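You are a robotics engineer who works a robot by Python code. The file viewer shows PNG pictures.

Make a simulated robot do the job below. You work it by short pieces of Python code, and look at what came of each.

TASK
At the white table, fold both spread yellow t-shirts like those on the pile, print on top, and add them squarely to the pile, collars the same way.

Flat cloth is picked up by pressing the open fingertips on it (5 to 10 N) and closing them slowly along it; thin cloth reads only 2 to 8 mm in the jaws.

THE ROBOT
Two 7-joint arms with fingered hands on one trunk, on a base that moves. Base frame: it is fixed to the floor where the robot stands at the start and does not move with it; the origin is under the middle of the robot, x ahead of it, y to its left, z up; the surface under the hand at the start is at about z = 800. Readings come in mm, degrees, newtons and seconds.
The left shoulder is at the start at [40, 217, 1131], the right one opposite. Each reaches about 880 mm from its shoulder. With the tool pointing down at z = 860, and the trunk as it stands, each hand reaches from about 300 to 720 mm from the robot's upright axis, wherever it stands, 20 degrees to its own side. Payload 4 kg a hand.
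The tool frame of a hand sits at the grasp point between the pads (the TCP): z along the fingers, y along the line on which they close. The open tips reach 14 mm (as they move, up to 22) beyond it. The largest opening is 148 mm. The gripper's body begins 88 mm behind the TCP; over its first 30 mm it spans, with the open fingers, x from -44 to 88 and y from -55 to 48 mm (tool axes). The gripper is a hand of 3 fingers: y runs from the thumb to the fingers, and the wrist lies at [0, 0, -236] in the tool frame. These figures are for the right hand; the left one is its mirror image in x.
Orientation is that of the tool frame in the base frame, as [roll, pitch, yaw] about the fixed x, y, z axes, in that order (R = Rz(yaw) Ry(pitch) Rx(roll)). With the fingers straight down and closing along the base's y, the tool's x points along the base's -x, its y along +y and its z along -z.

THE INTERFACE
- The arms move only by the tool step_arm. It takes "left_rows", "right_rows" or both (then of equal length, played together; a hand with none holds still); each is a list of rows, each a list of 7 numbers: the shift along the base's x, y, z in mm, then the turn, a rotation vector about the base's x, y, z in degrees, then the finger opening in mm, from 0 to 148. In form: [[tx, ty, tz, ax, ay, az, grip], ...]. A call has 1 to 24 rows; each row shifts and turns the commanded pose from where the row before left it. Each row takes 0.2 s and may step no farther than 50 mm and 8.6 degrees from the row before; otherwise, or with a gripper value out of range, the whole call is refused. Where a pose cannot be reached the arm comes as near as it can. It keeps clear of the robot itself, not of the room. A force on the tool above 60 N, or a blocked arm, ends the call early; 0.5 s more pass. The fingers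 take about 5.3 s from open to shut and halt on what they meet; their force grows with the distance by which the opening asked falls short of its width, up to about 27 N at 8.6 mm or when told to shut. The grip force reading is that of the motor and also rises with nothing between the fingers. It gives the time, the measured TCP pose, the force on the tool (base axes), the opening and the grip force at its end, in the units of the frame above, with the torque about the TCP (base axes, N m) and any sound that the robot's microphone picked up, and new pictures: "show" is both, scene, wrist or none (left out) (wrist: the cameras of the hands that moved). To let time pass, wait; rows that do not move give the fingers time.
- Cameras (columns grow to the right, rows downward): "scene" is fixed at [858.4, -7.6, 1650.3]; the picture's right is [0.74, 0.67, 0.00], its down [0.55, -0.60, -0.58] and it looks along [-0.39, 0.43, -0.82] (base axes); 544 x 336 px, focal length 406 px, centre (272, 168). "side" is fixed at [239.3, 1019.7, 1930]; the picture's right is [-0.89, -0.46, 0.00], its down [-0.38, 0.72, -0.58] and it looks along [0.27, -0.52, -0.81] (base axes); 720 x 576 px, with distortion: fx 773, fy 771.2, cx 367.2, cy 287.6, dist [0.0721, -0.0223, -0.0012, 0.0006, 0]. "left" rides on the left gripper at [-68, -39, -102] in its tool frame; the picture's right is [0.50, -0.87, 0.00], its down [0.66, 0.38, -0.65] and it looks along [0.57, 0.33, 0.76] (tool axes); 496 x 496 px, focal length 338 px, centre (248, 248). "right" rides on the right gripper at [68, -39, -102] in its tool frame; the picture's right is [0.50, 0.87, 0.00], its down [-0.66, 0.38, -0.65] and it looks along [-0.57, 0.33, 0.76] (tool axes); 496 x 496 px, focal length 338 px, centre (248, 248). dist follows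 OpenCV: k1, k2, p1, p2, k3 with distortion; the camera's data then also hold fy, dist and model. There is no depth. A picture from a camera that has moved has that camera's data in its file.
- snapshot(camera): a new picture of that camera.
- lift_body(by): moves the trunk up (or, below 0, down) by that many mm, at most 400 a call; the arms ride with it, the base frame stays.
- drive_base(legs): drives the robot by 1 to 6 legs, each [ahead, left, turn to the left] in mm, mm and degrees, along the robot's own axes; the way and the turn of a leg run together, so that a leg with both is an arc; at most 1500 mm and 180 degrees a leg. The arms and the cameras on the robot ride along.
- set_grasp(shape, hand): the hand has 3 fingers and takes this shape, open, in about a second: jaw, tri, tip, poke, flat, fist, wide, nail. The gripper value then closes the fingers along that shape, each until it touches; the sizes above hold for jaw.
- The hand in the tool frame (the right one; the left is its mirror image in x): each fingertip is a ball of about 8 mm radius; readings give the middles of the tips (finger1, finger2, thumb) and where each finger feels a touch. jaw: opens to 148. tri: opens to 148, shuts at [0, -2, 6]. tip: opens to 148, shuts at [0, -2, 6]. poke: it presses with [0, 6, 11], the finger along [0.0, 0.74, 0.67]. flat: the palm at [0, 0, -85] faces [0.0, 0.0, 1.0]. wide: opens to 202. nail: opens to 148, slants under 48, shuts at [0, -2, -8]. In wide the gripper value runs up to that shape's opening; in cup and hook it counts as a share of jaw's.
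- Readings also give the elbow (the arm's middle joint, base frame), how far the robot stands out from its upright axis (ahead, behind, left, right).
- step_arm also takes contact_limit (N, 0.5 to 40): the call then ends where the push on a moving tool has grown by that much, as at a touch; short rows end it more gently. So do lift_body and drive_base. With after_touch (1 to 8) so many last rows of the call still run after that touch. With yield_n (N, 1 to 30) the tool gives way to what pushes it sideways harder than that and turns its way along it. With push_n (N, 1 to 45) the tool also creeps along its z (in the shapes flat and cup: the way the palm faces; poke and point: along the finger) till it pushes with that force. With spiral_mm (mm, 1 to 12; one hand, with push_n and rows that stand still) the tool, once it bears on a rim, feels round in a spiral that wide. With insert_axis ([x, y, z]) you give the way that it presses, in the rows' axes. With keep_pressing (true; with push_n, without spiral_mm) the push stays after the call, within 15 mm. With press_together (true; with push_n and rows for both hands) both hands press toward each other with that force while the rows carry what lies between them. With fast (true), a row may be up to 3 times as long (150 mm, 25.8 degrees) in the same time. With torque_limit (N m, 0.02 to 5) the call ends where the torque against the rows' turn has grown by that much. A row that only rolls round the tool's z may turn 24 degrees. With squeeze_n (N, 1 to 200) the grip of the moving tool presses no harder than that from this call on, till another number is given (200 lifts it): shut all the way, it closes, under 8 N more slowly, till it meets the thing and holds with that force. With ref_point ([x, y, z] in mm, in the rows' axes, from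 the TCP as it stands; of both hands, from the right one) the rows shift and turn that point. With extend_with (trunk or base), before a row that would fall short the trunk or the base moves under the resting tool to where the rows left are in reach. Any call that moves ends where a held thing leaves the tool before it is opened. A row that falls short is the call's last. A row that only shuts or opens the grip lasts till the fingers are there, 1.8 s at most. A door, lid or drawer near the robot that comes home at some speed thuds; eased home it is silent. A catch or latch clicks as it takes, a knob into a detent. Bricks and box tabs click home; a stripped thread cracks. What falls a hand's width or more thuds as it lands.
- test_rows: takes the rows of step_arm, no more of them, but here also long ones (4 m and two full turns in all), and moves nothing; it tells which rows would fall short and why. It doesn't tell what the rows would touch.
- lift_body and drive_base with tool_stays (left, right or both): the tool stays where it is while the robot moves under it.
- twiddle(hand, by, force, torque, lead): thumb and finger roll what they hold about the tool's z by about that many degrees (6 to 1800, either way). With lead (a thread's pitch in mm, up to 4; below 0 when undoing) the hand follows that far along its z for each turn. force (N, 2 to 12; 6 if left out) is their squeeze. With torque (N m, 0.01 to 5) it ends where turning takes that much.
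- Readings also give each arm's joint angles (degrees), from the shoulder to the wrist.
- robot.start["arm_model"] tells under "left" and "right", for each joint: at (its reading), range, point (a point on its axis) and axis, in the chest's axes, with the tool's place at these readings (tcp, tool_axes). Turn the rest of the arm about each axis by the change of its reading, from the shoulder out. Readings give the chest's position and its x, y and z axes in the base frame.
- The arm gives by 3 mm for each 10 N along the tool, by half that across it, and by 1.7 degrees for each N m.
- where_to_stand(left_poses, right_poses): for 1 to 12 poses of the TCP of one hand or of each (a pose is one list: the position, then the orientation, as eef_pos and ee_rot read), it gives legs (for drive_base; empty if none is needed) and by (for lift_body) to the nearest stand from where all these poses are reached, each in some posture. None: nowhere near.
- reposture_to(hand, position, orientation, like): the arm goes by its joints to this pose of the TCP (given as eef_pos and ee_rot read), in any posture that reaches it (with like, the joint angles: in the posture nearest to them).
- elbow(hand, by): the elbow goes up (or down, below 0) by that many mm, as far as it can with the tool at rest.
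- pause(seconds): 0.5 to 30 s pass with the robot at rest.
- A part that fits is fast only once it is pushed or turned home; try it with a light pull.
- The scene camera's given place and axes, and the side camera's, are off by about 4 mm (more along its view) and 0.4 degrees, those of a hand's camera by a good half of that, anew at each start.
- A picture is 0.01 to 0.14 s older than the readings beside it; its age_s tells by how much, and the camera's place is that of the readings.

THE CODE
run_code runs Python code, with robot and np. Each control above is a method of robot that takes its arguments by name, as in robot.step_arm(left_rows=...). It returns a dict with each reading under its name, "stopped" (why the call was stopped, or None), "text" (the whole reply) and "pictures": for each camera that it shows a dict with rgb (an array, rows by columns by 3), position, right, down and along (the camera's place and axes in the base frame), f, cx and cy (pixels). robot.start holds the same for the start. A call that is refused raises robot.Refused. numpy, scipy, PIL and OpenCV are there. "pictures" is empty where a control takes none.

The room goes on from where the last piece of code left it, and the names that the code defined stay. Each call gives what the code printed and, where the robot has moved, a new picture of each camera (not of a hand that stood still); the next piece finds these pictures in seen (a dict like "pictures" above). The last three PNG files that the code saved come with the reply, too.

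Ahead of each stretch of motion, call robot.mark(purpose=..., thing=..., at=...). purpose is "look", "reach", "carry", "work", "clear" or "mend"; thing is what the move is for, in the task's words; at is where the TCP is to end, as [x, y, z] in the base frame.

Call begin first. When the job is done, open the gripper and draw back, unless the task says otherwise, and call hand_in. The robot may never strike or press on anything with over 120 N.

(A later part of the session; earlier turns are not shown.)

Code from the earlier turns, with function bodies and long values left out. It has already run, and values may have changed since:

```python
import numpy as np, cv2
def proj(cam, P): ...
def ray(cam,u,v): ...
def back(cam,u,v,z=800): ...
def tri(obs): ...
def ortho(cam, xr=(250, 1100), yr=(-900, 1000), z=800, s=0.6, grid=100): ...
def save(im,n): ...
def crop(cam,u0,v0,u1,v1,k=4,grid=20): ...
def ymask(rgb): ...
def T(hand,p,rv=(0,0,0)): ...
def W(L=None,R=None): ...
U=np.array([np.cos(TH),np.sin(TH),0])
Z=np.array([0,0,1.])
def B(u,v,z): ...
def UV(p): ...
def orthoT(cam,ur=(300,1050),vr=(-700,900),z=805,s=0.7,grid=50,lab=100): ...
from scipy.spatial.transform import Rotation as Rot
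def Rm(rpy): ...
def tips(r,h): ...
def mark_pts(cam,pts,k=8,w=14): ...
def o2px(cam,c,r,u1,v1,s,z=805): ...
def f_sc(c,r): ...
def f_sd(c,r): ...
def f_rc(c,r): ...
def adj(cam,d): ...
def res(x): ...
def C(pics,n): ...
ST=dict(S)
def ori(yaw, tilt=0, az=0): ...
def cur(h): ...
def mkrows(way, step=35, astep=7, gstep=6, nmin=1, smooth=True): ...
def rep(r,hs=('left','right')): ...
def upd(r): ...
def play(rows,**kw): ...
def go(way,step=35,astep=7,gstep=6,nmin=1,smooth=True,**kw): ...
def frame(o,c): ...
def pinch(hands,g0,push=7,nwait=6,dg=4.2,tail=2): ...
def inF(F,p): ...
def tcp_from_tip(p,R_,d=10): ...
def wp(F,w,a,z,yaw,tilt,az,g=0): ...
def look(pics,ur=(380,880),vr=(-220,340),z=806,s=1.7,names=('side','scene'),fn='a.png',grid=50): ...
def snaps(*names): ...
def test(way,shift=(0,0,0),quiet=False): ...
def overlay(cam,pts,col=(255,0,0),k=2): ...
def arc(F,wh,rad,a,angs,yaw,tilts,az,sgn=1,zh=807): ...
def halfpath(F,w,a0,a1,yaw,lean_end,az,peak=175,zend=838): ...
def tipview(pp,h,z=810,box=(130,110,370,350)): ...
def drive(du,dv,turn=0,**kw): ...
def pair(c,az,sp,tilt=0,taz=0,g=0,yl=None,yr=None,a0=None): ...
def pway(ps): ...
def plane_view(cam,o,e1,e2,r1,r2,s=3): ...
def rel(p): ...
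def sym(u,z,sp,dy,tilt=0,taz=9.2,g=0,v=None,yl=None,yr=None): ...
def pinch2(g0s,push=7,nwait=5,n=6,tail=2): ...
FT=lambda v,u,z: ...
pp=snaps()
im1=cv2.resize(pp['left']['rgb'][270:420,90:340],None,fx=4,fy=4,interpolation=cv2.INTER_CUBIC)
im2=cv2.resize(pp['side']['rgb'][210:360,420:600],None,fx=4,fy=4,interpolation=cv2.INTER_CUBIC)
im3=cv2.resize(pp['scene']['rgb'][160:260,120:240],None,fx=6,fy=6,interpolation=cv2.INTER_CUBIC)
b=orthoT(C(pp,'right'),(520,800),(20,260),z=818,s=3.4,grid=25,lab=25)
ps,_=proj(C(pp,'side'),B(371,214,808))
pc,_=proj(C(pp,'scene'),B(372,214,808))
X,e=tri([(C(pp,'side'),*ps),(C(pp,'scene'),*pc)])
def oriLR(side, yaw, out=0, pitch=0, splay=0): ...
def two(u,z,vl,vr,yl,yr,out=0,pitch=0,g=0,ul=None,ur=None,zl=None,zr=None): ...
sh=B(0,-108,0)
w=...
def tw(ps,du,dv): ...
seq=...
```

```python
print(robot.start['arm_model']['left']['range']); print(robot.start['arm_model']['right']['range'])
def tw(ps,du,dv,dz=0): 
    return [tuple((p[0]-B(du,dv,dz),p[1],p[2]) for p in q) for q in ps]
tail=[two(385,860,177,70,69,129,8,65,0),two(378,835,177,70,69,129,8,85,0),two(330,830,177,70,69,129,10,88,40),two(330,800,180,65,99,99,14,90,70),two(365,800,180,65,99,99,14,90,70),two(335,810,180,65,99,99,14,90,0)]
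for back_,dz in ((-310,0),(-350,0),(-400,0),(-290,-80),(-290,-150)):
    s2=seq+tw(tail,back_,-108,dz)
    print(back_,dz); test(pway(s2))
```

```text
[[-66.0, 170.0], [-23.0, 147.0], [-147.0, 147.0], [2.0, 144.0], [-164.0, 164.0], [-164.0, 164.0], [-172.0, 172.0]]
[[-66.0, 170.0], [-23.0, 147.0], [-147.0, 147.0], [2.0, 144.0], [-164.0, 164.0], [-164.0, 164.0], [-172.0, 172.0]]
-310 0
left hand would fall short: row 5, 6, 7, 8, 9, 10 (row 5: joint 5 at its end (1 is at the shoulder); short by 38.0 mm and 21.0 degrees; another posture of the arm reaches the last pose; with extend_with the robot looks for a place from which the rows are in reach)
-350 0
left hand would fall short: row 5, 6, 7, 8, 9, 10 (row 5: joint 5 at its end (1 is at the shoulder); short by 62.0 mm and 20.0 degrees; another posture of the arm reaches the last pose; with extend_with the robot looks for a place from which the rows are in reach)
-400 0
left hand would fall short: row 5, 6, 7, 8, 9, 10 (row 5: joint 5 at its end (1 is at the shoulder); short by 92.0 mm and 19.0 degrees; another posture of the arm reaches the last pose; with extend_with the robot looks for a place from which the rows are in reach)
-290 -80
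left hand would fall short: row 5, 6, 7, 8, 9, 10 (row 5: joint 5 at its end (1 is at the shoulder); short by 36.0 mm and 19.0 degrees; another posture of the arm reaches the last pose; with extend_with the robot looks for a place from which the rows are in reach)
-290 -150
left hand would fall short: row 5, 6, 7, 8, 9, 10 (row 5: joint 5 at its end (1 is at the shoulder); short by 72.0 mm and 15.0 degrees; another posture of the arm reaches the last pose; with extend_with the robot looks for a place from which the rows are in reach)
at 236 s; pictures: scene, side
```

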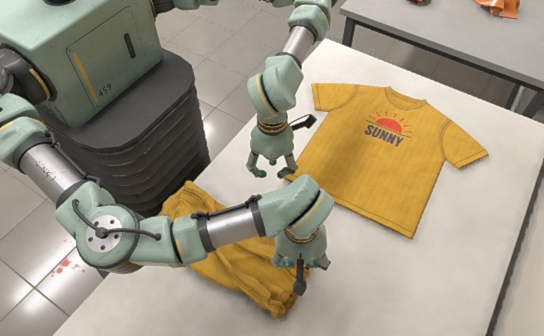

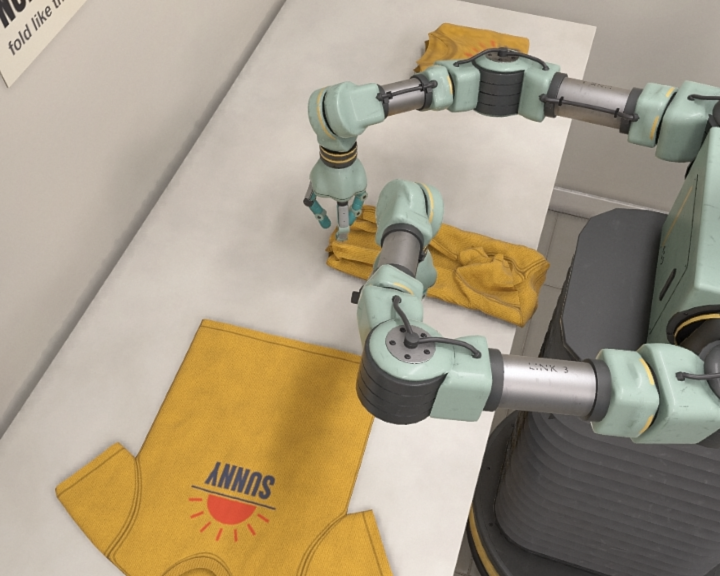

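```python
def short(w,shift=(0,0,0)):
    rows={}
    for h,ww in w.items():
        ww=[cur(h)]+[(np.array(p,float)-np.array(shift),r,g) for p,r,g in ww]
        rows[h+'_rows']=[[*map(float,ww[i+1][0]-ww[i][0]),*map(float,(ww[i+1][1]*ww[i][1].inv()).as_rotvec(degrees=True)),float(ww[i+1][2])] for i in range(len(ww)-1)]
    t=robot.test_rows(**rows)['text']
    return ' | '.join(l.split('; the last')[0].split('; another')[0].replace(' (1 is at the shoulder)','')[:170] for l in t.split('\n') if 'fingertips' not in l)
for back_ in (-280,-330):
  for o1,o2 in ((8,8),(15,20),(20,30),(25,40),(0,0)):
    s1=tw([two(720,860,190,60,69,129,8,0,32),two(720,806,175,72,69,129,8,0,32),two(705,850,177,70,69,129,8,15,0),two(660,890,177,70,69,129,o1,40,0)],0,-108)
    tail=[two(385,870,177,70,69,129,(o1+o2)/2,55,0),two(385,860,177,70,69,129,o2,70,0),two(378,835,177,70,69,129,o2,85,0),two(330,830,177,70,69,129,o2,88,40),two(330,800,180,65,99,99,max(o2,14),90,70),two(365,800,180,65,99,99,max(o2,14),90,70),two(335,810,180,65,99,99,max(o2,14),90,0)]
    print(back_,o1,o2,short(pway(s1+tw(tail,back_,-108))))
```

```text
-280 8 8 left hand would fall short: row 5, 6, 7, 8, 9, 10, 11 (row 5: joint 5 at its end; short by 15.0 mm and 11.0 degrees
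-280 15 20 left hand would fall short: row 5, 6, 7, 8, 9, 10, 11 (row 5: joint 5 at its end; short by 18.0 mm and 13.0 degrees
-280 20 30 left hand would fall short: row 5, 6, 7, 8, 9, 10, 11 (row 5: joint 5 at its end; short by 17.0 mm and 12.0 degrees
-280 25 40 left hand would fall short: row 5, 6, 7, 8, 9, 10, 11 (row 5: joint 5 at its end; short by 12.0 mm and 9.0 degrees
-280 0 0 left hand would fall short: row 5, 6, 7, 8, 9, 10, 11 (row 5: joint 5 at its end; short by 8.0 mm and 6.0 degrees
-330 8 8 left hand would fall short: row 5, 6, 7, 8, 9, 10, 11 (row 5: joint 3, 5 at its end; short by 31.0 mm and 9.0 degrees
-330 15 20 left hand would fall short: row 5, 6, 7, 8, 9, 10, 11 (row 5: joint 5 at its end; short by 42.0 mm and 12.0 degrees
-330 20 30 left hand would fall short: row 5, 6, 7, 8, 9, 10, 11 (row 5: joint 5 at its end; short by 38.0 mm and 11.0 degrees
-330 25 40 every row is in reach
-330 0 0 left hand would fall short: row 5, 6, 7, 8, 9, 10, 11 (row 5: joint 3, 5 at its end; short by 9.0 mm and 3.0 degrees
at 236 s; pictures: scene, side
```

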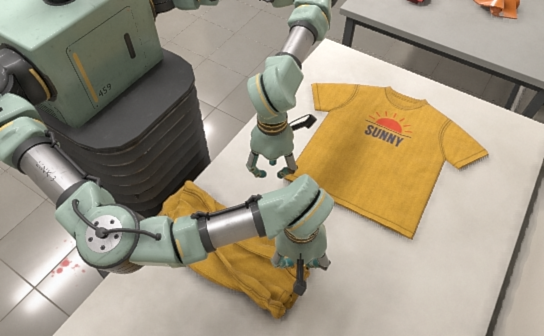

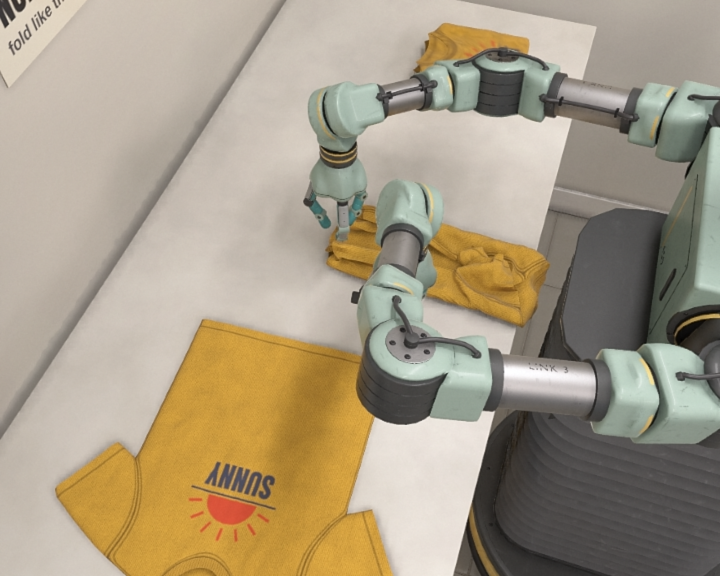

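```python
AM=robot.start['arm_model']
print({k:v for k,v in ST.items() if 'chest' in k})
for h in ('left','right'):
    print(h,{k:AM[h][k] for k in ('at','point','axis','tcp','tool_axes')})
```

```text
{'chest position': [70.9, 246.8, 1132.0], 'chest axes': [[0.9853, 0.1708, -0.0053], [-0.1708, 0.9853, 0.0], [0.0052, 0.0009, 1.0]]}
left {'at': [150.43, 85.28, -125.11, 115.25, -131.57, 143.17, -115.17], 'point': [[35.8, 143.7, 1.3], [35.8, 213.8, 1.5], [40.2, 323.0, 9.6], [77.6, 575.7, 41.4], [161.2, 558.7, 80.5], [311.9, 466.7, 147.7], [312.5, 467.1, 92.7]], 'axis': [[0.0, -1.0, -0.0024], [-0.8715, -0.0012, 0.4903], [-0.0403, -0.9964, -0.074], [0.4319, 0.0495, -0.9006], [-0.7978, 0.4868, -0.3558], [-0.3745, 0.7801, 0.5012], [-0.0114, -0.0067, 0.9999]], 'tcp': [314.6, 468.3, -87.9], 'tool_axes': [[-0.9999, -0.0006, -0.0114], [-0.0007, 1.0, 0.0067], [0.0114, 0.0067, -0.9999]]}
right {'at': [104.41, 1.77, -85.09, 86.5, 143.72, -118.05, 35.82], 'point': [[35.8, -149.1, 0.6], [35.8, -219.3, 0.4], [141.8, -222.7, 28.1], [389.3, -200.9, 95.3], [424.3, -115.5, 112.4], [437.0, 71.9, 132.8], [437.4, 72.2, 77.8]], 'axis': [[0.0, -1.0, -0.0024], [0.2524, 0.0023, -0.9676], [0.9672, -0.0315, 0.2522], [-0.254, -0.088, 0.9632], [0.0673, 0.9918, 0.1083], [0.7054, 0.5102, -0.492], [0.0076, 0.0054, -1.0]], 'tcp': [438.8, 73.2, -102.8], 'tool_axes': [[-1.0, -0.001, -0.0076], [-0.001, 1.0, 0.0054], [0.0076, 0.0054, -1.0]]}
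at 236 s; pictures: none, as the robot has not moved
```

```python
from scipy.optimize import least_squares
def fk(h,q):
    m=AM[h]; Rr=Rot.identity(); t=np.zeros(3); pts=[]
    for a,p,ax,qq in zip(m['at'],m['point'],m['axis'],q):
        p=np.array(p); ax=np.array(ax)/np.linalg.norm(ax)
        pts.append(Rr.apply(p)+t)
        r=Rot.from_rotvec(ax*(qq-a),degrees=True)
        t=t+Rr.apply(p-r.apply(p)); Rr=Rr*r
    return Rr.apply(m['tcp'])+t, Rr*Rot.from_matrix(np.array(m['tool_axes']).T), np.array(pts)
CH=np.array(ST['chest position']); CA=np.array(ST['chest axes'])
def toCh(p,R_,shift=np.zeros(3)): return CA@(np.array(p)-shift-CH), Rot.from_matrix(CA)*R_
for h in ('left','right'):
    p,R_,pts=fk(h,ST[h+'_joint angles']); print(h,(CA.T@p+CH).round(1),ST[h+'_eef_pos'],(CA.T@pts[3]+CH).round(0),ST[h+'_elbow'])
def ik(h,p,R_,q0,ez=None):
    lo,hi=np.array(AM[h]['range']).T
    def f(q):
        pp_,RR,pts=fk(h,q); e=[*(pp_-p),*(3*(RR*R_.inv()).as_rotvec(degrees=True))]
        e.append(0 if ez is None else 0.3*(pts[3][2]-ez)); return np.r_[e,0.002*(q-q0)]
    s=least_squares(f,np.array(q0,float)); return s.x,np.linalg.norm(s.fun[:6]),fk(h,s.x)[2][3]
path=[(two(720,806,175,72,69,129,8,0),0),(two(705,850,177,70,69,129,8,15,0),0),(two(660,890,177,70,69,129,8,40,0),0),(two(385,870,177,70,69,129,10,55,0),-290),(two(385,860,177,70,69,129,12,70,0),-290),(two(378,835,177,70,69,129,14,85,0),-290),(two(365,800,180,65,99,99,14,90),-290)]
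for i,h in enumerate(('left','right')):
  for ezs in ([20]*7,[0,-30,-80,-130,-170,-200,-220],[-40,-80,-140,-200,-240,-260,-280]):
    q=np.array(ST[h+'_joint angles']); print(h,ezs)
    for (ps,du),ez in zip(path,ezs):
        p,R_=toCh(ps[i][0],ps[i][1],B(du,-108,0)); q,e,el=ik(h,p,R_,q,ez); print('  ',q.round(0),round(e,1),el.round(0))
```

```text
left [501.3 383.  902.5] [504.5, 385.8, 900.1] [ 390.  633. 1190.] [387.0, 635.0, 1191.0]
right [680.9 268.9 892.3] [683.7, 272.1, 889.8] [ 508.   31. 1090.] [505.0, 34.0, 1092.0]
left [20, 20, 20, 20, 20, 20, 20]
   [  95.    7. -124.   56.  -79.   72.  -11.] 0.0 [401. 233.  20.]
   [  94.   20. -106.   85. -116.   73.   16.] 0.0 [389. 311.  20.]
   [  94.   27. -107.  119. -161.   85.   46.] 0.0 [375. 351.  20.]
   [  96.   23. -123.  121. -188.   86.   65.] 0.0 [382. 332.  20.]
   [  96.   13. -142.  121. -215.  102.   79.] 0.0 [396. 278.  20.]
   [  95.  -20. -178.  113. -221.  129.  106.] 2.7 [380.  88.   3.]
   [  87.  -20. -181.  108. -227.  139.  129.] 9.6 [377.  87. -44.]
left [0, -30, -80, -130, -170, -200, -220]
   [  91.    9. -113.   56.  -91.   78.  -11.] 0.0 [401. 243.  -0.]
   [  85.   21.  -90.   85. -131.   88.    8.] 0.0 [386. 318. -30.]
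   [  75.   28.  -82.  119. -174.  104.   22.] 0.0 [362. 359. -80.]
   [  66.   30.  -85.  121. -196.   98.   26.] 0.0 [ 341.  369. -130.]
   [  58.   31.  -90.  121. -219.   92.   33.] 0.0 [ 315.  378. -170.]
   [  53.   31.  -99.  113. -245.   87.   46.] 0.0 [ 295.  376. -200.]
   [  49.   29. -104.  106. -258.   90.   83.] 0.0 [ 284.  367. -220.]
left [-40, -80, -140, -200, -240, -260, -280]
   [  84.   11.  -94.   56. -113.   91.  -13.] 0.0 [398. 253. -40.]
   [  75.   20.  -74.   85. -146.  102.   -2.] 0.0 [380. 311. -80.]
   [  63.   25.  -67.  119. -184.  116.    5.] 0.0 [ 348.  344. -140.]
   [  51.   26.  -67.  121. -202.  103.    7.] 0.0 [ 309.  352. -200.]
   [  42.   29.  -69.  121. -218.   87.   16.] 0.0 [ 267.  364. -240.]
   [  36.   30.  -77.  113. -242.   72.   36.] 0.0 [ 237.  374. -260.]
   [  31.   29.  -78.  106. -256.   69.   77.] 0.0 [ 212.  368. -280.]
right [20, 20, 20, 20, 20, 20, 20]
   [  95.    9. -123.   58.  140.  -72. -149.] 0.0 [ 401. -249.   20.]
   [  94.   21. -106.   86.  104.  -74. -122.] 0.0 [ 386. -324.   20.]
   [  95.   27. -107.  120.   69.  -86.  -83.] 0.0 [ 373. -362.   20.]
   [  96.   23. -124.  122.   43.  -87.  -63.] 0.0 [ 381. -342.   20.]
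   [  97.   14. -142.  122.   29. -103.  -36.] 0.0 [ 395. -287.   20.]
   [  95.  -20. -178.  114.   54. -131.   21.] 2.7 [381. -96.   2.]
   [  87.  -20. -181.  109.   61. -140.   57.] 9.7 [378. -97. -44.]
right [0, -30, -80, -130, -170, -200, -220]
   [  92.   11. -113.   58.  132.  -78. -145.] 0.0 [ 400. -260.   -0.]
   [  85.   22.  -90.   86.  101.  -88. -119.] 0.0 [ 384. -331.  -30.]
   [  75.   29.  -83.  120.   72. -105.  -91.] 0.0 [ 360. -369.  -80.]
   [  66.   31.  -86.  122.   44. -100.  -92.] 0.0 [ 339. -379. -130.]
   [ 58.  32. -91. 122.  16. -94. -91.] 0.0 [ 314. -387. -170.]
   [ 53.  32. -99. 114. -13. -89. -82.] 0.0 [ 294. -385. -200.]
   [  49.   30. -104.  106.  -24.  -91.  -43.] 0.0 [ 282. -378. -220.]
right [-40, -80, -140, -200, -240, -260, -280]
   [  84.   13.  -95.   58.  120.  -91. -138.] 0.0 [ 397. -269.  -40.]
   [  75.   21.  -75.   86.   98. -102. -117.] 0.0 [ 377. -325.  -80.]
   [  64.   26.  -68.  120.   74. -117.  -96.] 0.0 [ 346. -354. -140.]
   [  51.   27.  -67.  122.   43. -104. -107.] 0.0 [ 307. -362. -200.]
   [  42.   29.  -69.  122.   12.  -88. -112.] 0.0 [ 265. -374. -240.]
   [  36.   31.  -77.  114.  -21.  -74. -102.] 0.0 [ 235. -383. -260.]
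   [ 31.  31. -78. 106. -38. -70. -64.] 0.0 [ 210. -379. -280.]
at 236 s; pictures: none, as the robot has not moved
```

```python
for back_,dv_ in ((-280,-108),(-280,-160),(-300,-140)):
  for o1,o2 in ((22,35),(28,45),(32,55)):
    s1=tw([two(720,860,190,60,69,129,8,0,32),two(720,806,175,72,69,129,8,0,32),two(700,855,177,70,69,129,14,10,0),two(665,890,177,70,69,129,o1,25,0)],0,-108)
    tail=[two(385,875,177,70,69,129,(o1+o2)/2+3,40,0),two(385,860,177,70,69,129,o2,60,0),two(378,835,177,70,69,129,o2,80,0),two(335,830,200,45,99,99,o2-5,88,40),two(330,805,205,40,159,39,35,90,70),two(365,805,180,65,159,39,35,90,70),two(335,815,180,65,159,39,35,90,0)]
    print(back_,dv_,o1,o2,short(pway(s1+tw(tail,back_,dv_))))
```

```text
-280 -108 22 35 left hand would fall short: row 6, 7 (row 6: joint 5 at its end; short by 6.0 mm and 6.0 degrees
-280 -108 28 45 every row is in reach
-280 -108 32 55 every row is in reach
-280 -160 22 35 every row is in reach
-280 -160 28 45 every row is in reach
-280 -160 32 55 every row is in reach
-300 -140 22 35 every row is in reach
-300 -140 28 45 every row is in reach
-300 -140 32 55 every row is in reach
at 236 s; pictures: scene, side
```

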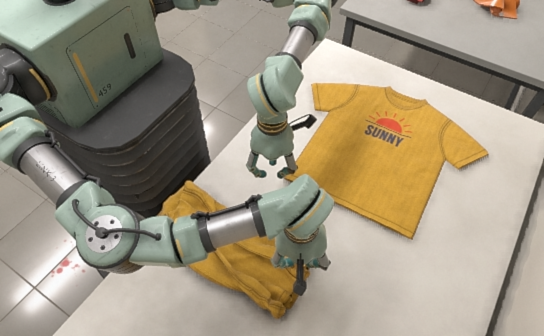

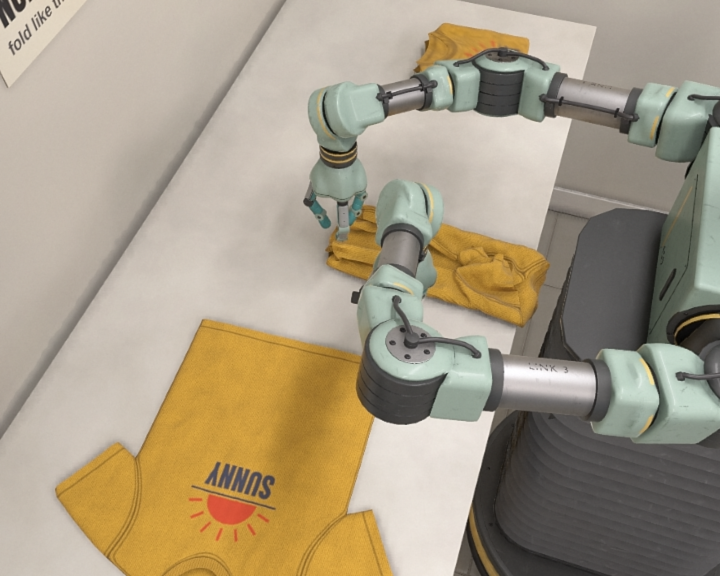

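```python
dv_=-160; back_=-280
s1=tw([two(720,860,190,60,69,129,8,0,32),two(720,806,175,72,69,129,8,0,32),two(700,855,177,70,69,129,14,10,0),two(665,890,177,70,69,129,24,25,0)],0,dv_)
tail=[two(385,875,177,70,69,129,33,40,0),two(385,860,177,70,69,129,37,60,0),two(378,835,177,70,69,129,37,80,0),two(335,830,200,45,99,99,35,88,40),two(330,805,205,40,159,39,35,90,70),two(365,805,180,65,159,39,35,90,70),two(335,815,180,65,159,39,35,90,0)]
up=[two(370,900,180,65,159,39,35,65,0),two(430,980,180,65,159,39,35,40,0),two(470,1040,180,65,159,39,35,20,0),two(480,1070,180,65,159,39,35,0,0)]
print(short(pway(s1+tw(tail+up,back_,dv_))))
# final lay, base at u0=118, v0=-310
du_,dv2=118-101,-310-233
for o in (35,25):
  for pe in (-20,-35):
    lay=[two(505,1075,-340,-456,159,39,o,0),two(560,1030,-340,-456,159,39,o,-5),two(640,950,-340,-456,159,39,o,pe*.6),two(690,890,-340,-456,159,39,o,pe)]
    print(o,pe,short(pway(s1+tw(tail+up,back_,dv_)+tw(lay,du_,dv2))))
```

```text
every row is in reach
35 -20 every row is in reach
35 -35 left hand would fall short: row 19 (row 19: the arm is stretched; short by 10.0 mm and 2.0 degrees; no clear posture reaches the last pose from here; it does with the bas | right hand would fall short: row 19 (row 19: joint 5 at its end; short by 4.0 mm and 1.0 degrees
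25 -20 every row is in reach
25 -35 left hand would fall short: row 19 (row 19: the arm is stretched; short by 24.0 mm and 4.0 degrees; no clear posture reaches the last pose from here; it does with the bas | right hand would fall short: row 19 (row 19: joint 5, 6 at its end; short by 9.0 mm and 2.0 degrees; no clear posture reaches the last pose from here; it does with the ba
at 236 s; pictures: scene, side
```

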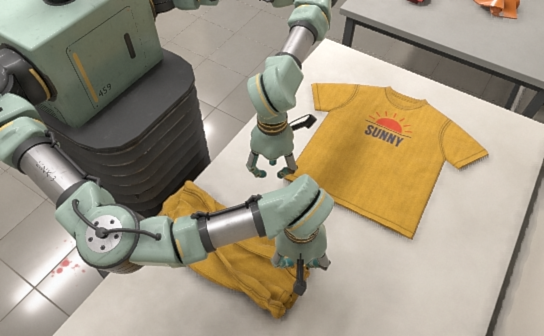

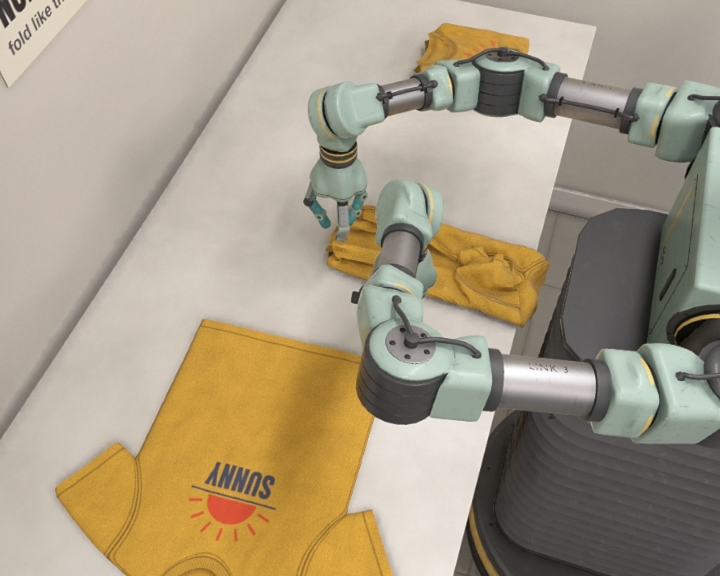

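```python
robot.mark(purpose='reach',thing='yellow t-shirt (hem corners)',at=[float(x) for x in B(720,176,845)])
drive(0,-160)
w=pway([two(690,872,185,45,80,118,6,0,32,ur=720),two(720,838,176,71,69,129,8,0,32)])
assert test(w)
go(w,step=35)
pp=snaps()
a=orthoT(C(pp,'left'),(620,790),(90,260),z=815,s=4.5,grid=25,lab=25)
b=orthoT(C(pp,'right'),(620,790),(-10,160),z=815,s=4.5,grid=25,lab=25)
save(np.hstack([a,b]),'a.png')
save(np.hstack([tipview(pp,'left',z=810,box=(100,60,400,340)),tipview(pp,'right',z=810,box=(100,60,400,340))]),'b.png')
```

```text
t 237.5 stopped None base [93.8, 86.5, 9.9]
  left uvz [560.9 133.8 900.1] rot [-179.8, 0.5, -80.9] F [0.7, 0.2, -0.6] w 26.9 gf 0.0 elb [412.0, 477.0, 1190.0] q [100.6, 22.8, -103.3, 106.8, -111.9, 93.9, 53.2]
  right uvz [720.   -7.  889.5] rot [179.7, 6.4, -81.1] F [-0.1, -0.7, 0.0] w 27.4 gf 0.0 elb [534.0, -125.0, 1092.0] q [82.2, 14.8, -74.1, 63.4, 119.6, -115.9, -93.4]
base uv [106.  70.   0.]
every row is in reach
t 240.1 stopped None base [93.8, 86.5, 9.9]
  left uvz [720.1 180.9 846.9] rot [-176.0, -7.4, -111.3] F [0.1, 0.7, 0.1] w 29.9 gf 0.0 elb [429.0, 454.0, 1137.0] q [92.0, 18.7, -104.8, 63.7, -100.5, 86.1, -13.9]
  right uvz [720.   71.8 848.5] rot [-176.0, 6.7, -50.8] F [-0.3, 0.2, -0.3] w 30.8 gf 0.1 elb [523.0, -63.0, 1058.0] q [76.5, 4.9, -68.9, 55.9, 109.2, -112.5, -124.9]
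at 240 s; pictures: scene, right, left, side, a.png, b.png
```

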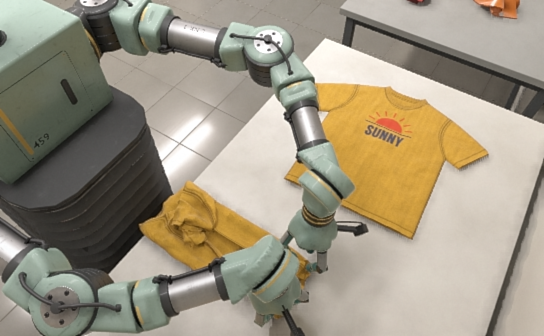

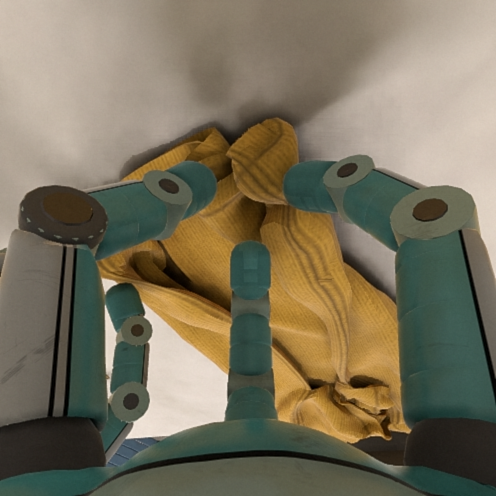

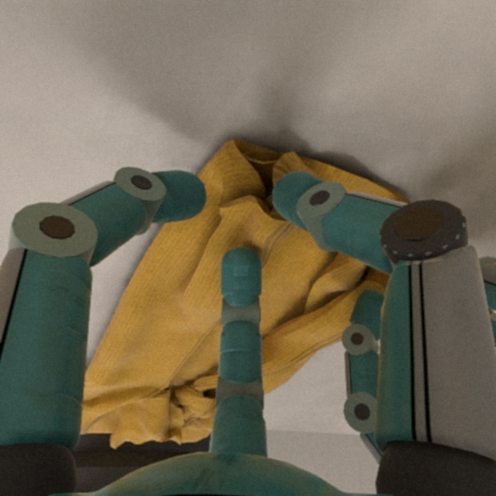

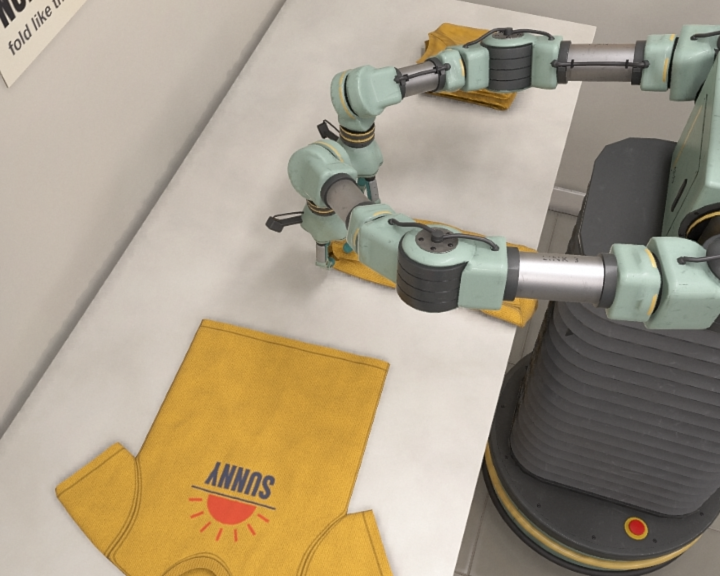

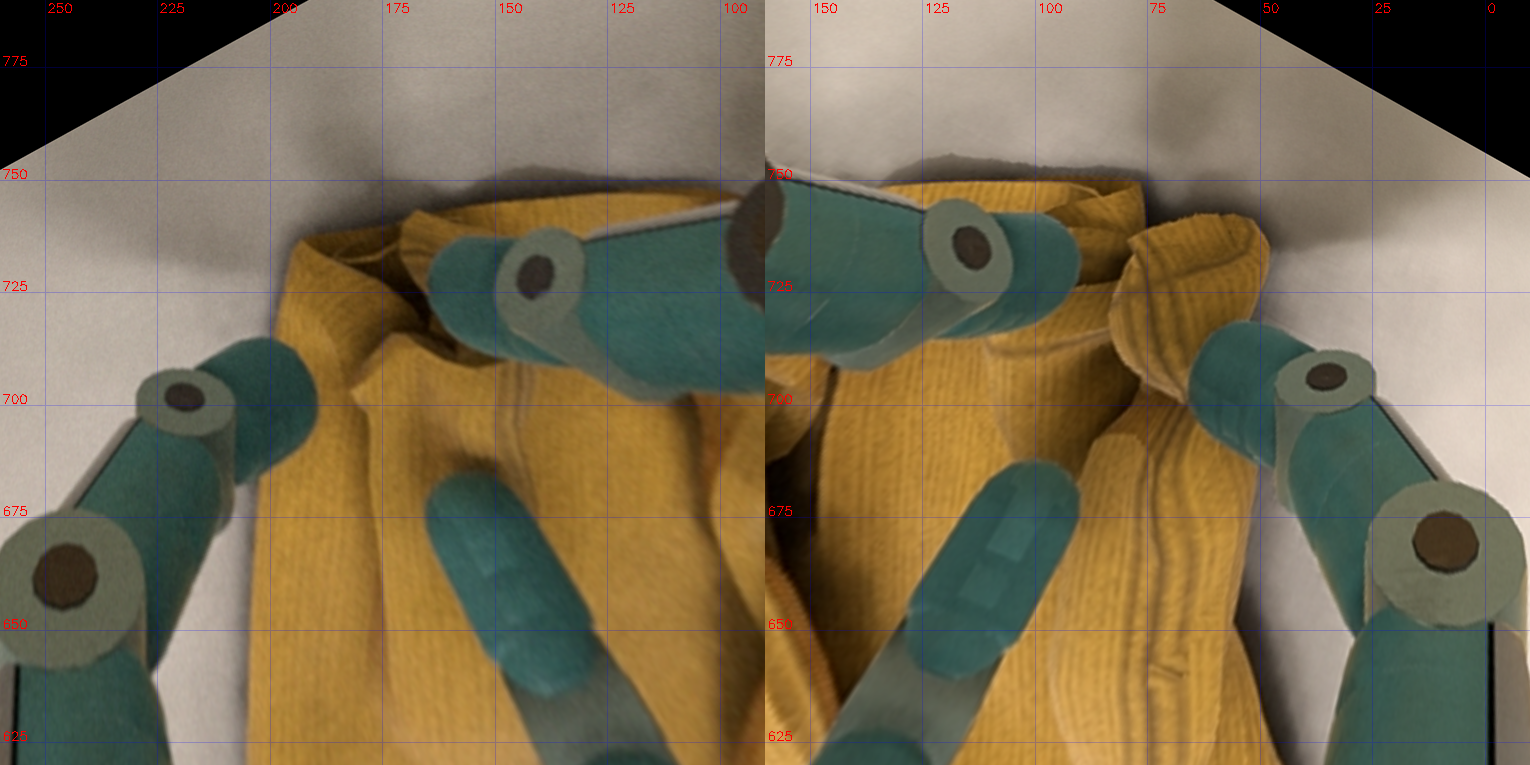

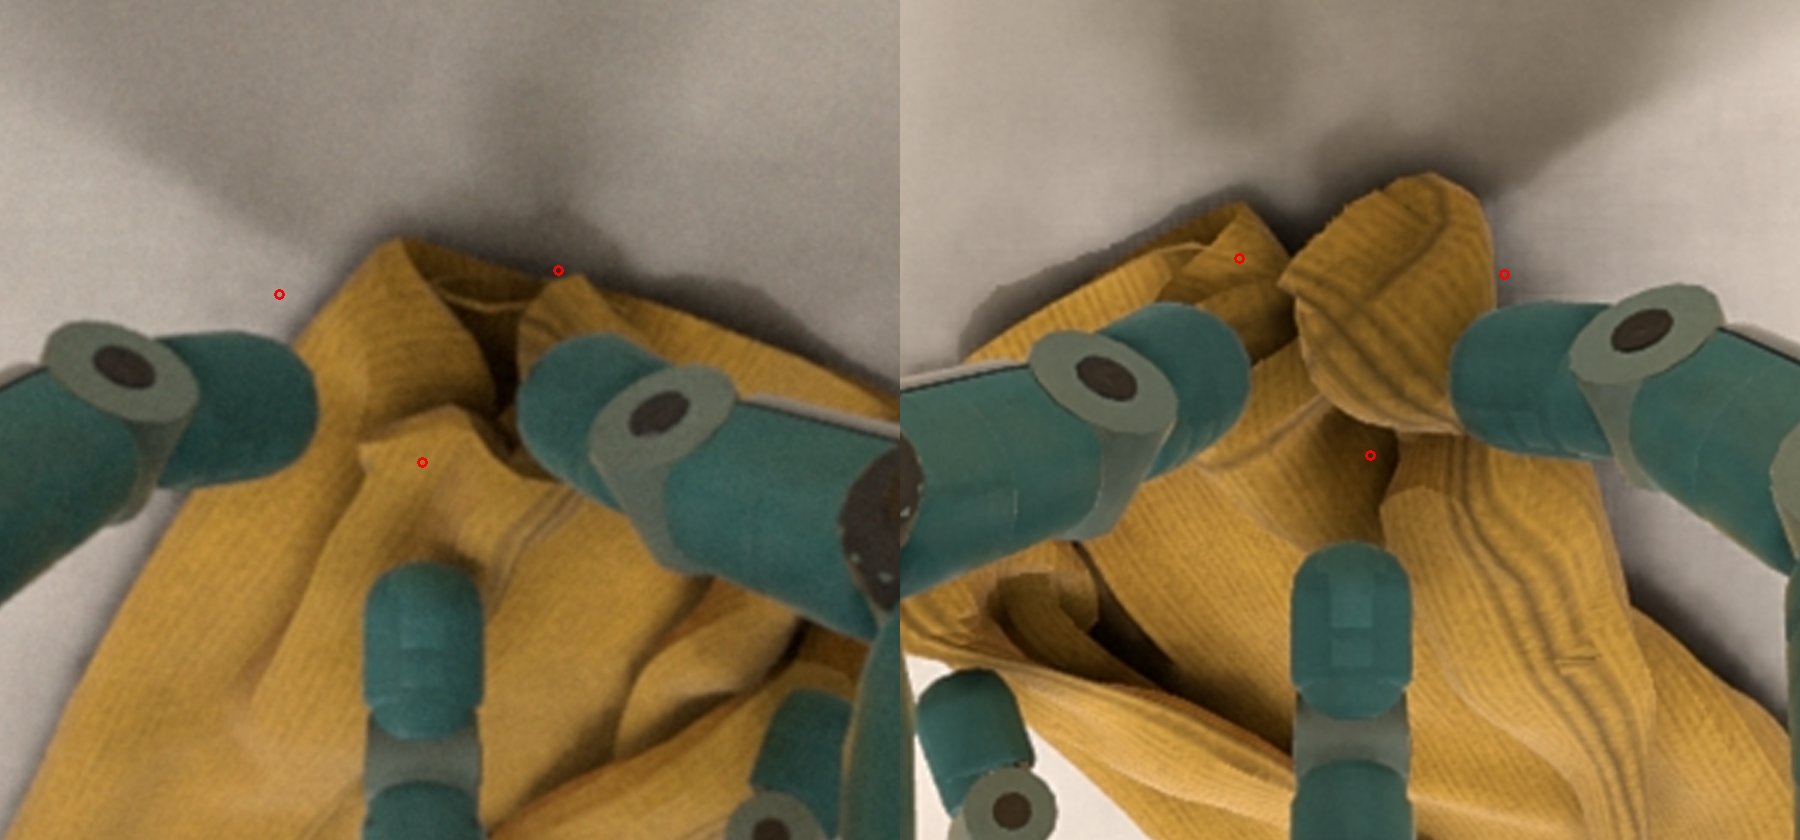

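```python
w=pway([two(717,814,180,72,69,129,8,0,32)])
go(w,step=15)
r=pinch2({'left':32,'right':32},push=6,nwait=4,n=7)
pp=snaps('left','right')
save(np.hstack([tipview(pp,'left',z=810,box=(100,60,400,340)),tipview(pp,'right',z=810,box=(100,60,400,340))]),'b.png')
```

```text
t 241.0 stopped None base [93.8, 86.5, 9.9]
  left uvz [716.8 181.8 824.5] rot [-175.8, -7.1, -111.3] F [0.7, 0.6, 0.3] w 30.1 gf 0.0 elb [428.0, 456.0, 1124.0] q [89.9, 19.0, -105.0, 64.5, -101.6, 83.7, -12.1]
  right uvz [716.8  70.8 824.3] rot [-176.0, 6.6, -50.8] F [0.1, -0.2, 0.9] w 30.8 gf 0.1 elb [520.0, -66.0, 1042.0] q [74.0, 5.2, -69.0, 56.4, 106.4, -110.2, -126.3]
t 246.0 stopped None base [93.8, 86.5, 9.9]
  left uvz [717.  179.7 814.6] rot [-175.6, -7.1, -111.3] F [0.4, 0.8, 5.7] w 17.7 gf 26.9 elb [429.0, 453.0, 1117.0] q [88.7, 18.5, -105.0, 63.6, -101.8, 82.5, -12.0]
  right uvz [716.9  72.7 813.8] rot [-175.9, 6.6, -50.8] F [-0.1, -1.0, 6.0] w 16.8 gf 26.6 elb [518.0, -61.0, 1037.0] q [73.1, 4.4, -68.9, 54.7, 104.7, -108.8, -127.9]
at 246 s; pictures: scene, right, left, side, b.png
```

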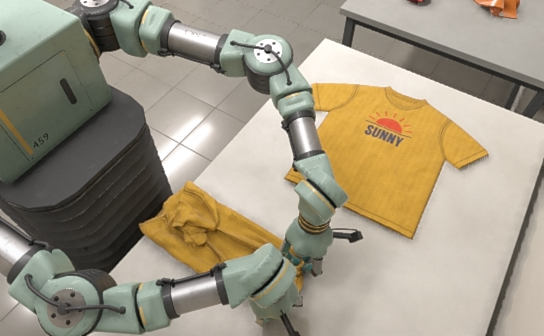

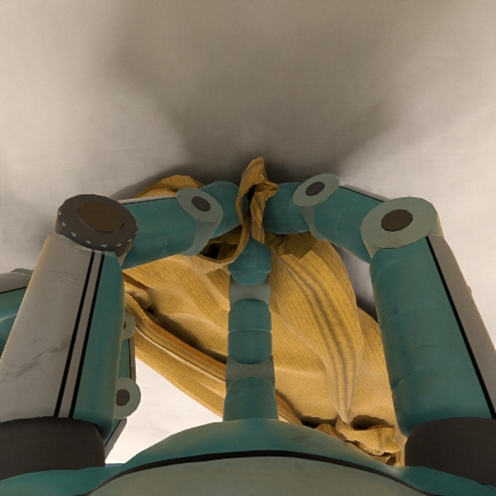

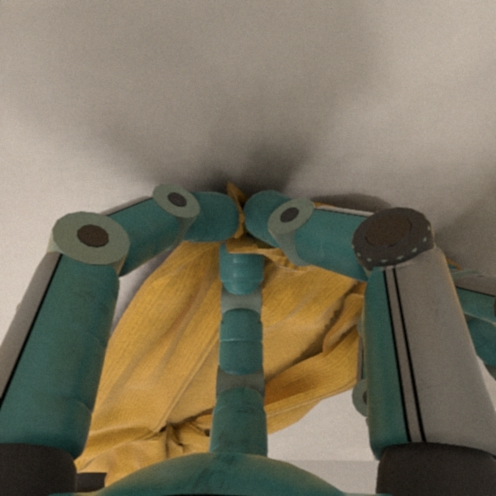

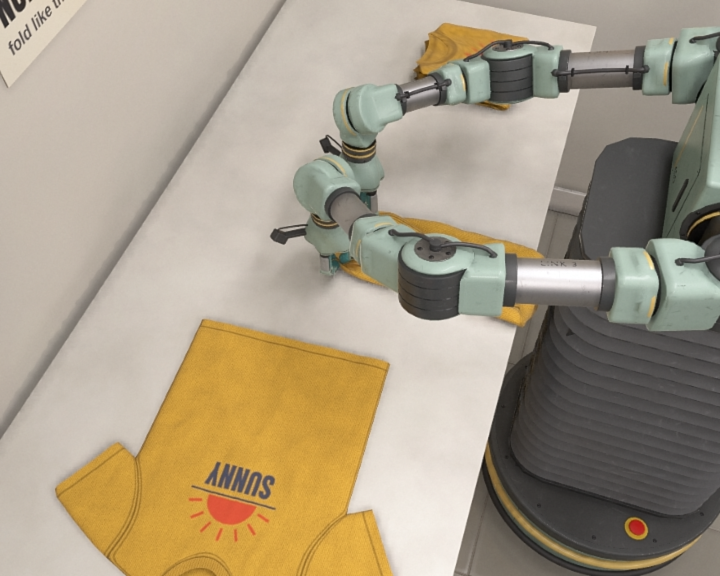

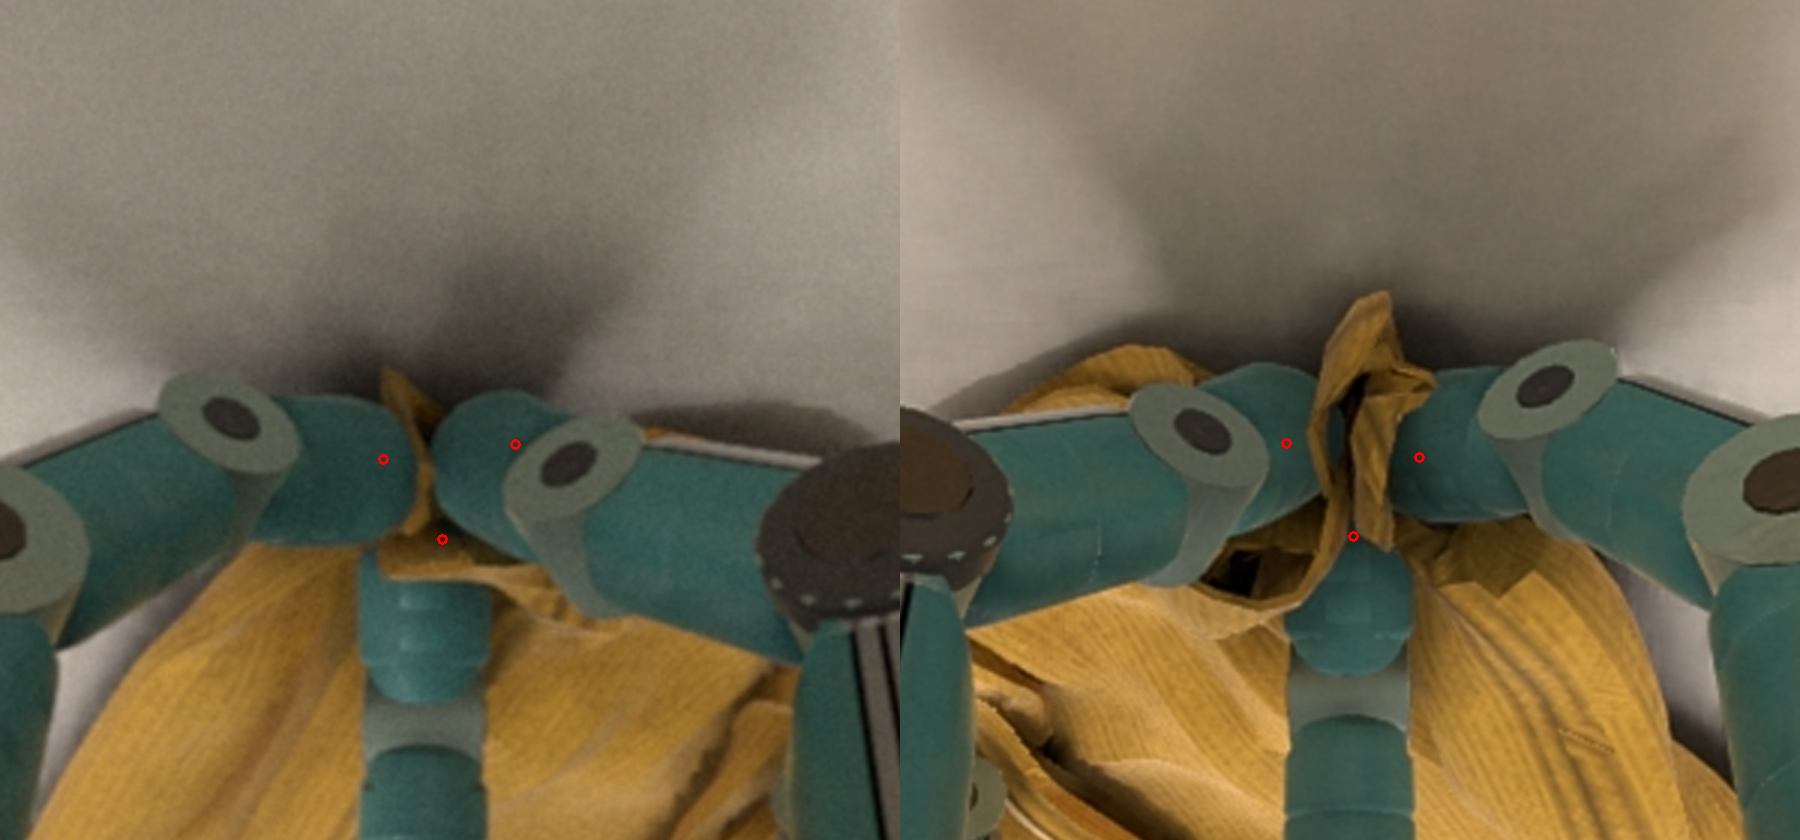

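```python
robot.mark(purpose='work',thing='yellow t-shirt (half fold)',at=[float(x) for x in B(385,190,842)])
w1=[two(698,835,181,68,69,129,11,6,0),two(676,865,183,63,69,129,18,16,0),two(662,882,184,60,69,129,25,28,0)]
tail=[two(400,878,184,60,69,129,33,42,0),two(396,862,184,60,69,129,38,60,0),two(390,840,184,60,69,129,38,80,0),two(335,830,200,45,99,99,35,88,40),two(330,805,205,40,159,39,35,90,70),two(365,805,180,65,159,39,35,90,70),two(335,815,180,65,159,39,35,90,0)]
s=short(pway(w1+tw(tail+up,-262,0))); print(s); assert 'short' not in s
go(pway(w1),step=22,astep=5)
pp=snaps()
look(pp,ur=(300,800),vr=(-100,340),z=808,s=2.0,names=('side','scene'),fn='a.png')
```

```text
every row is in reach
t 248.2 stopped None base [93.8, 86.5, 9.9]
  left uvz [657.1 188.7 886.7] rot [-143.5, -4.9, -118.6] F [0.5, 1.4, -0.6] w 17.3 gf 26.7 elb [326.0, 588.0, 1117.0] q [87.4, 45.4, -96.9, 112.6, -128.4, 57.6, 22.9]
  right uvz [657.6  56.1 887.9] rot [-143.8, 5.4, -42.8] F [-0.7, -0.4, -1.3] w 16.7 gf 27.0 elb [494.0, -213.0, 989.0] q [62.2, 27.5, -61.5, 110.4, 81.8, -93.9, -115.8]
at 248 s; pictures: scene, right, left, side, a.png
```

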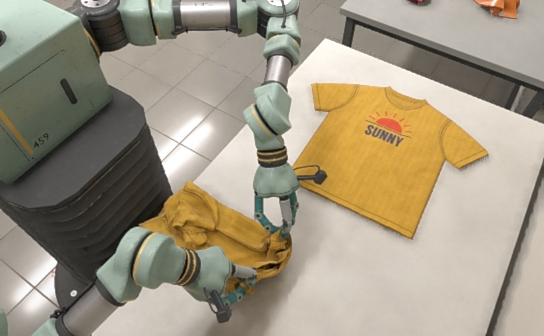

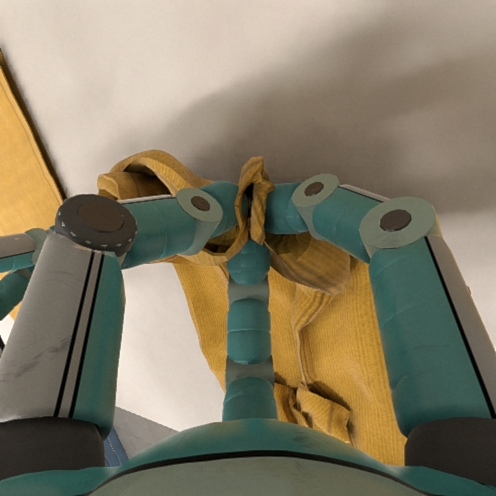

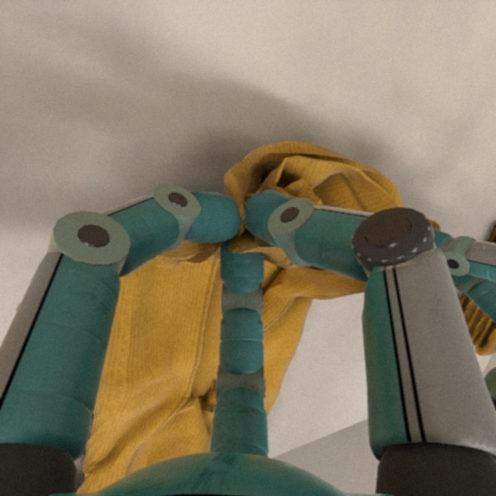

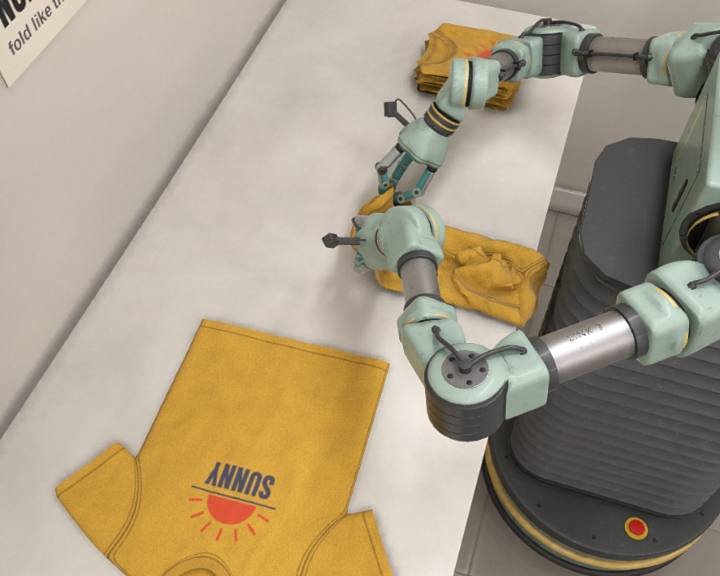

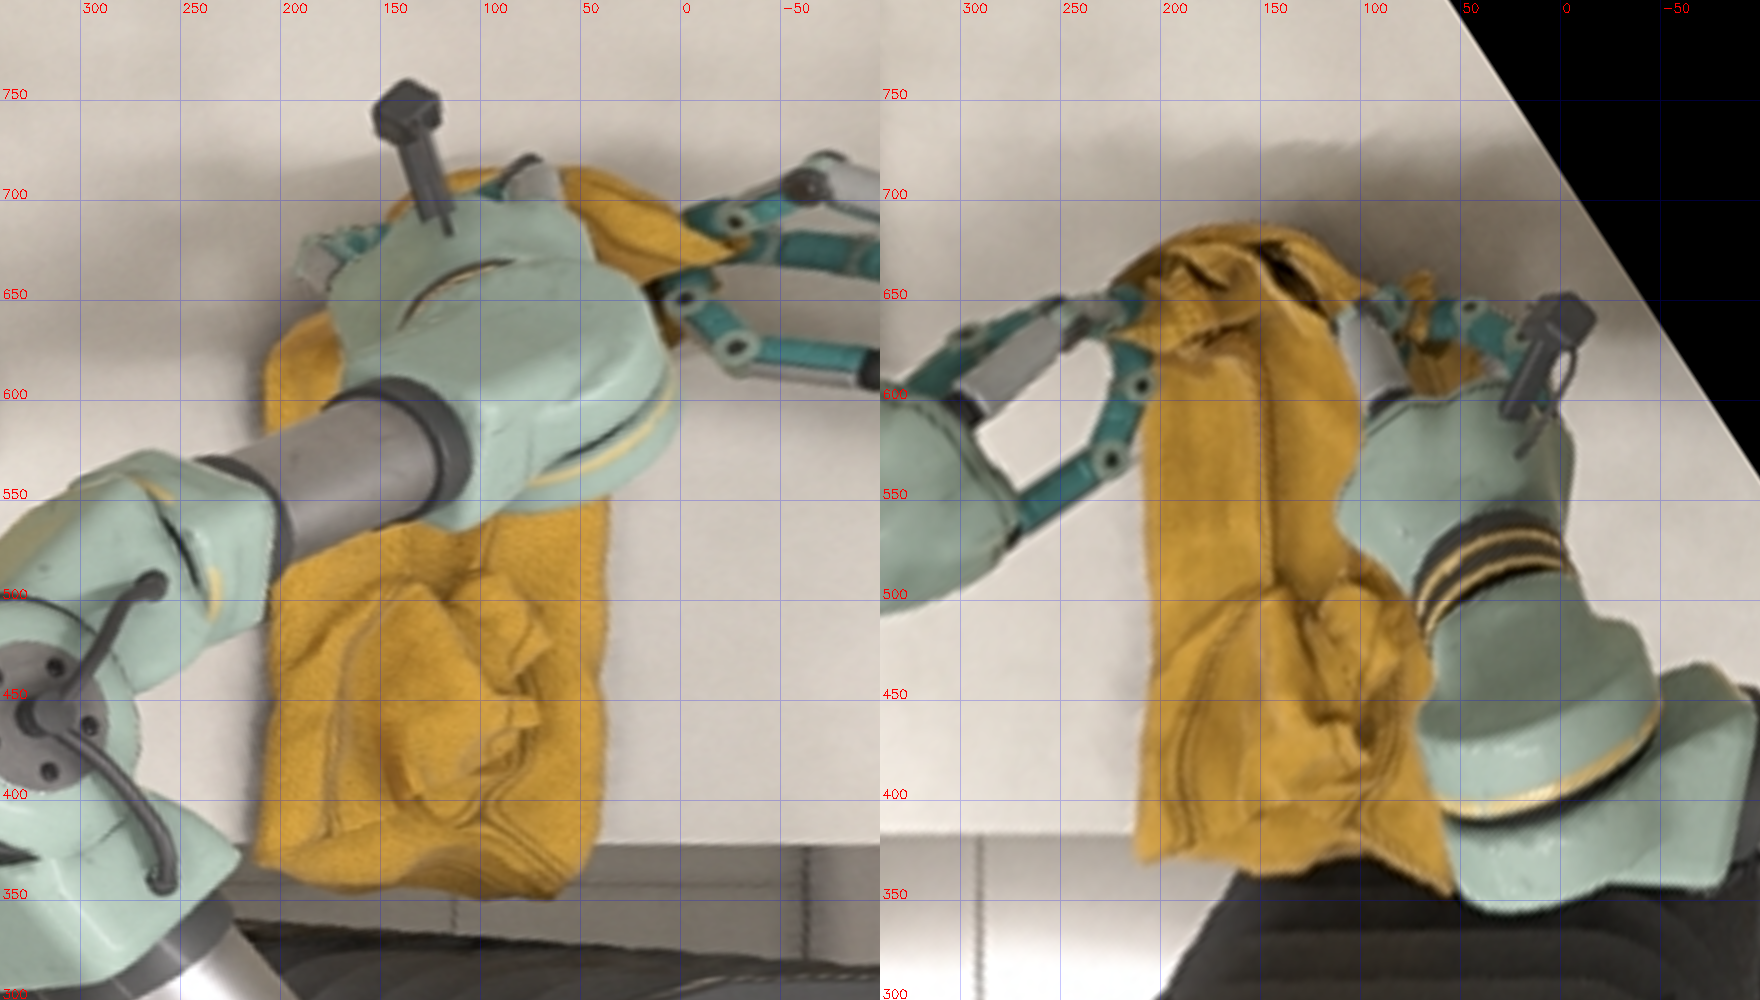

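```python
drive(-258,0)
pp=snaps()
look(pp,ur=(250,650),vr=(-100,340),z=815,s=2.0,names=('side','scene'),fn='a.png')
save(np.hstack([cv2.resize(pp[h]['rgb'],None,fx=1.8,fy=1.8,interpolation=cv2.INTER_CUBIC) for h in ('left','right')]),'b.png')
```

```text
t 250.8 stopped None base [-161.5, 44.2, 10.0]
  left uvz [401.5 190.  886. ] rot [-143.8, -4.8, -118.4] F [0.1, 1.0, -0.7] w 17.3 gf 26.8 elb [73.0, 547.0, 1117.0] q [87.5, 45.2, -97.0, 112.4, -128.2, 57.9, 22.7]
  right uvz [401.7  56.8 887.9] rot [-143.7, 5.4, -42.7] F [-0.6, -0.1, -1.0] w 16.7 gf 26.9 elb [242.0, -253.0, 988.9] q [62.2, 27.6, -61.5, 110.6, 81.8, -93.9, -115.7]
base uv [-152.   69.    0.]
at 251 s; pictures: scene, right, left, side, a.png, b.png
```

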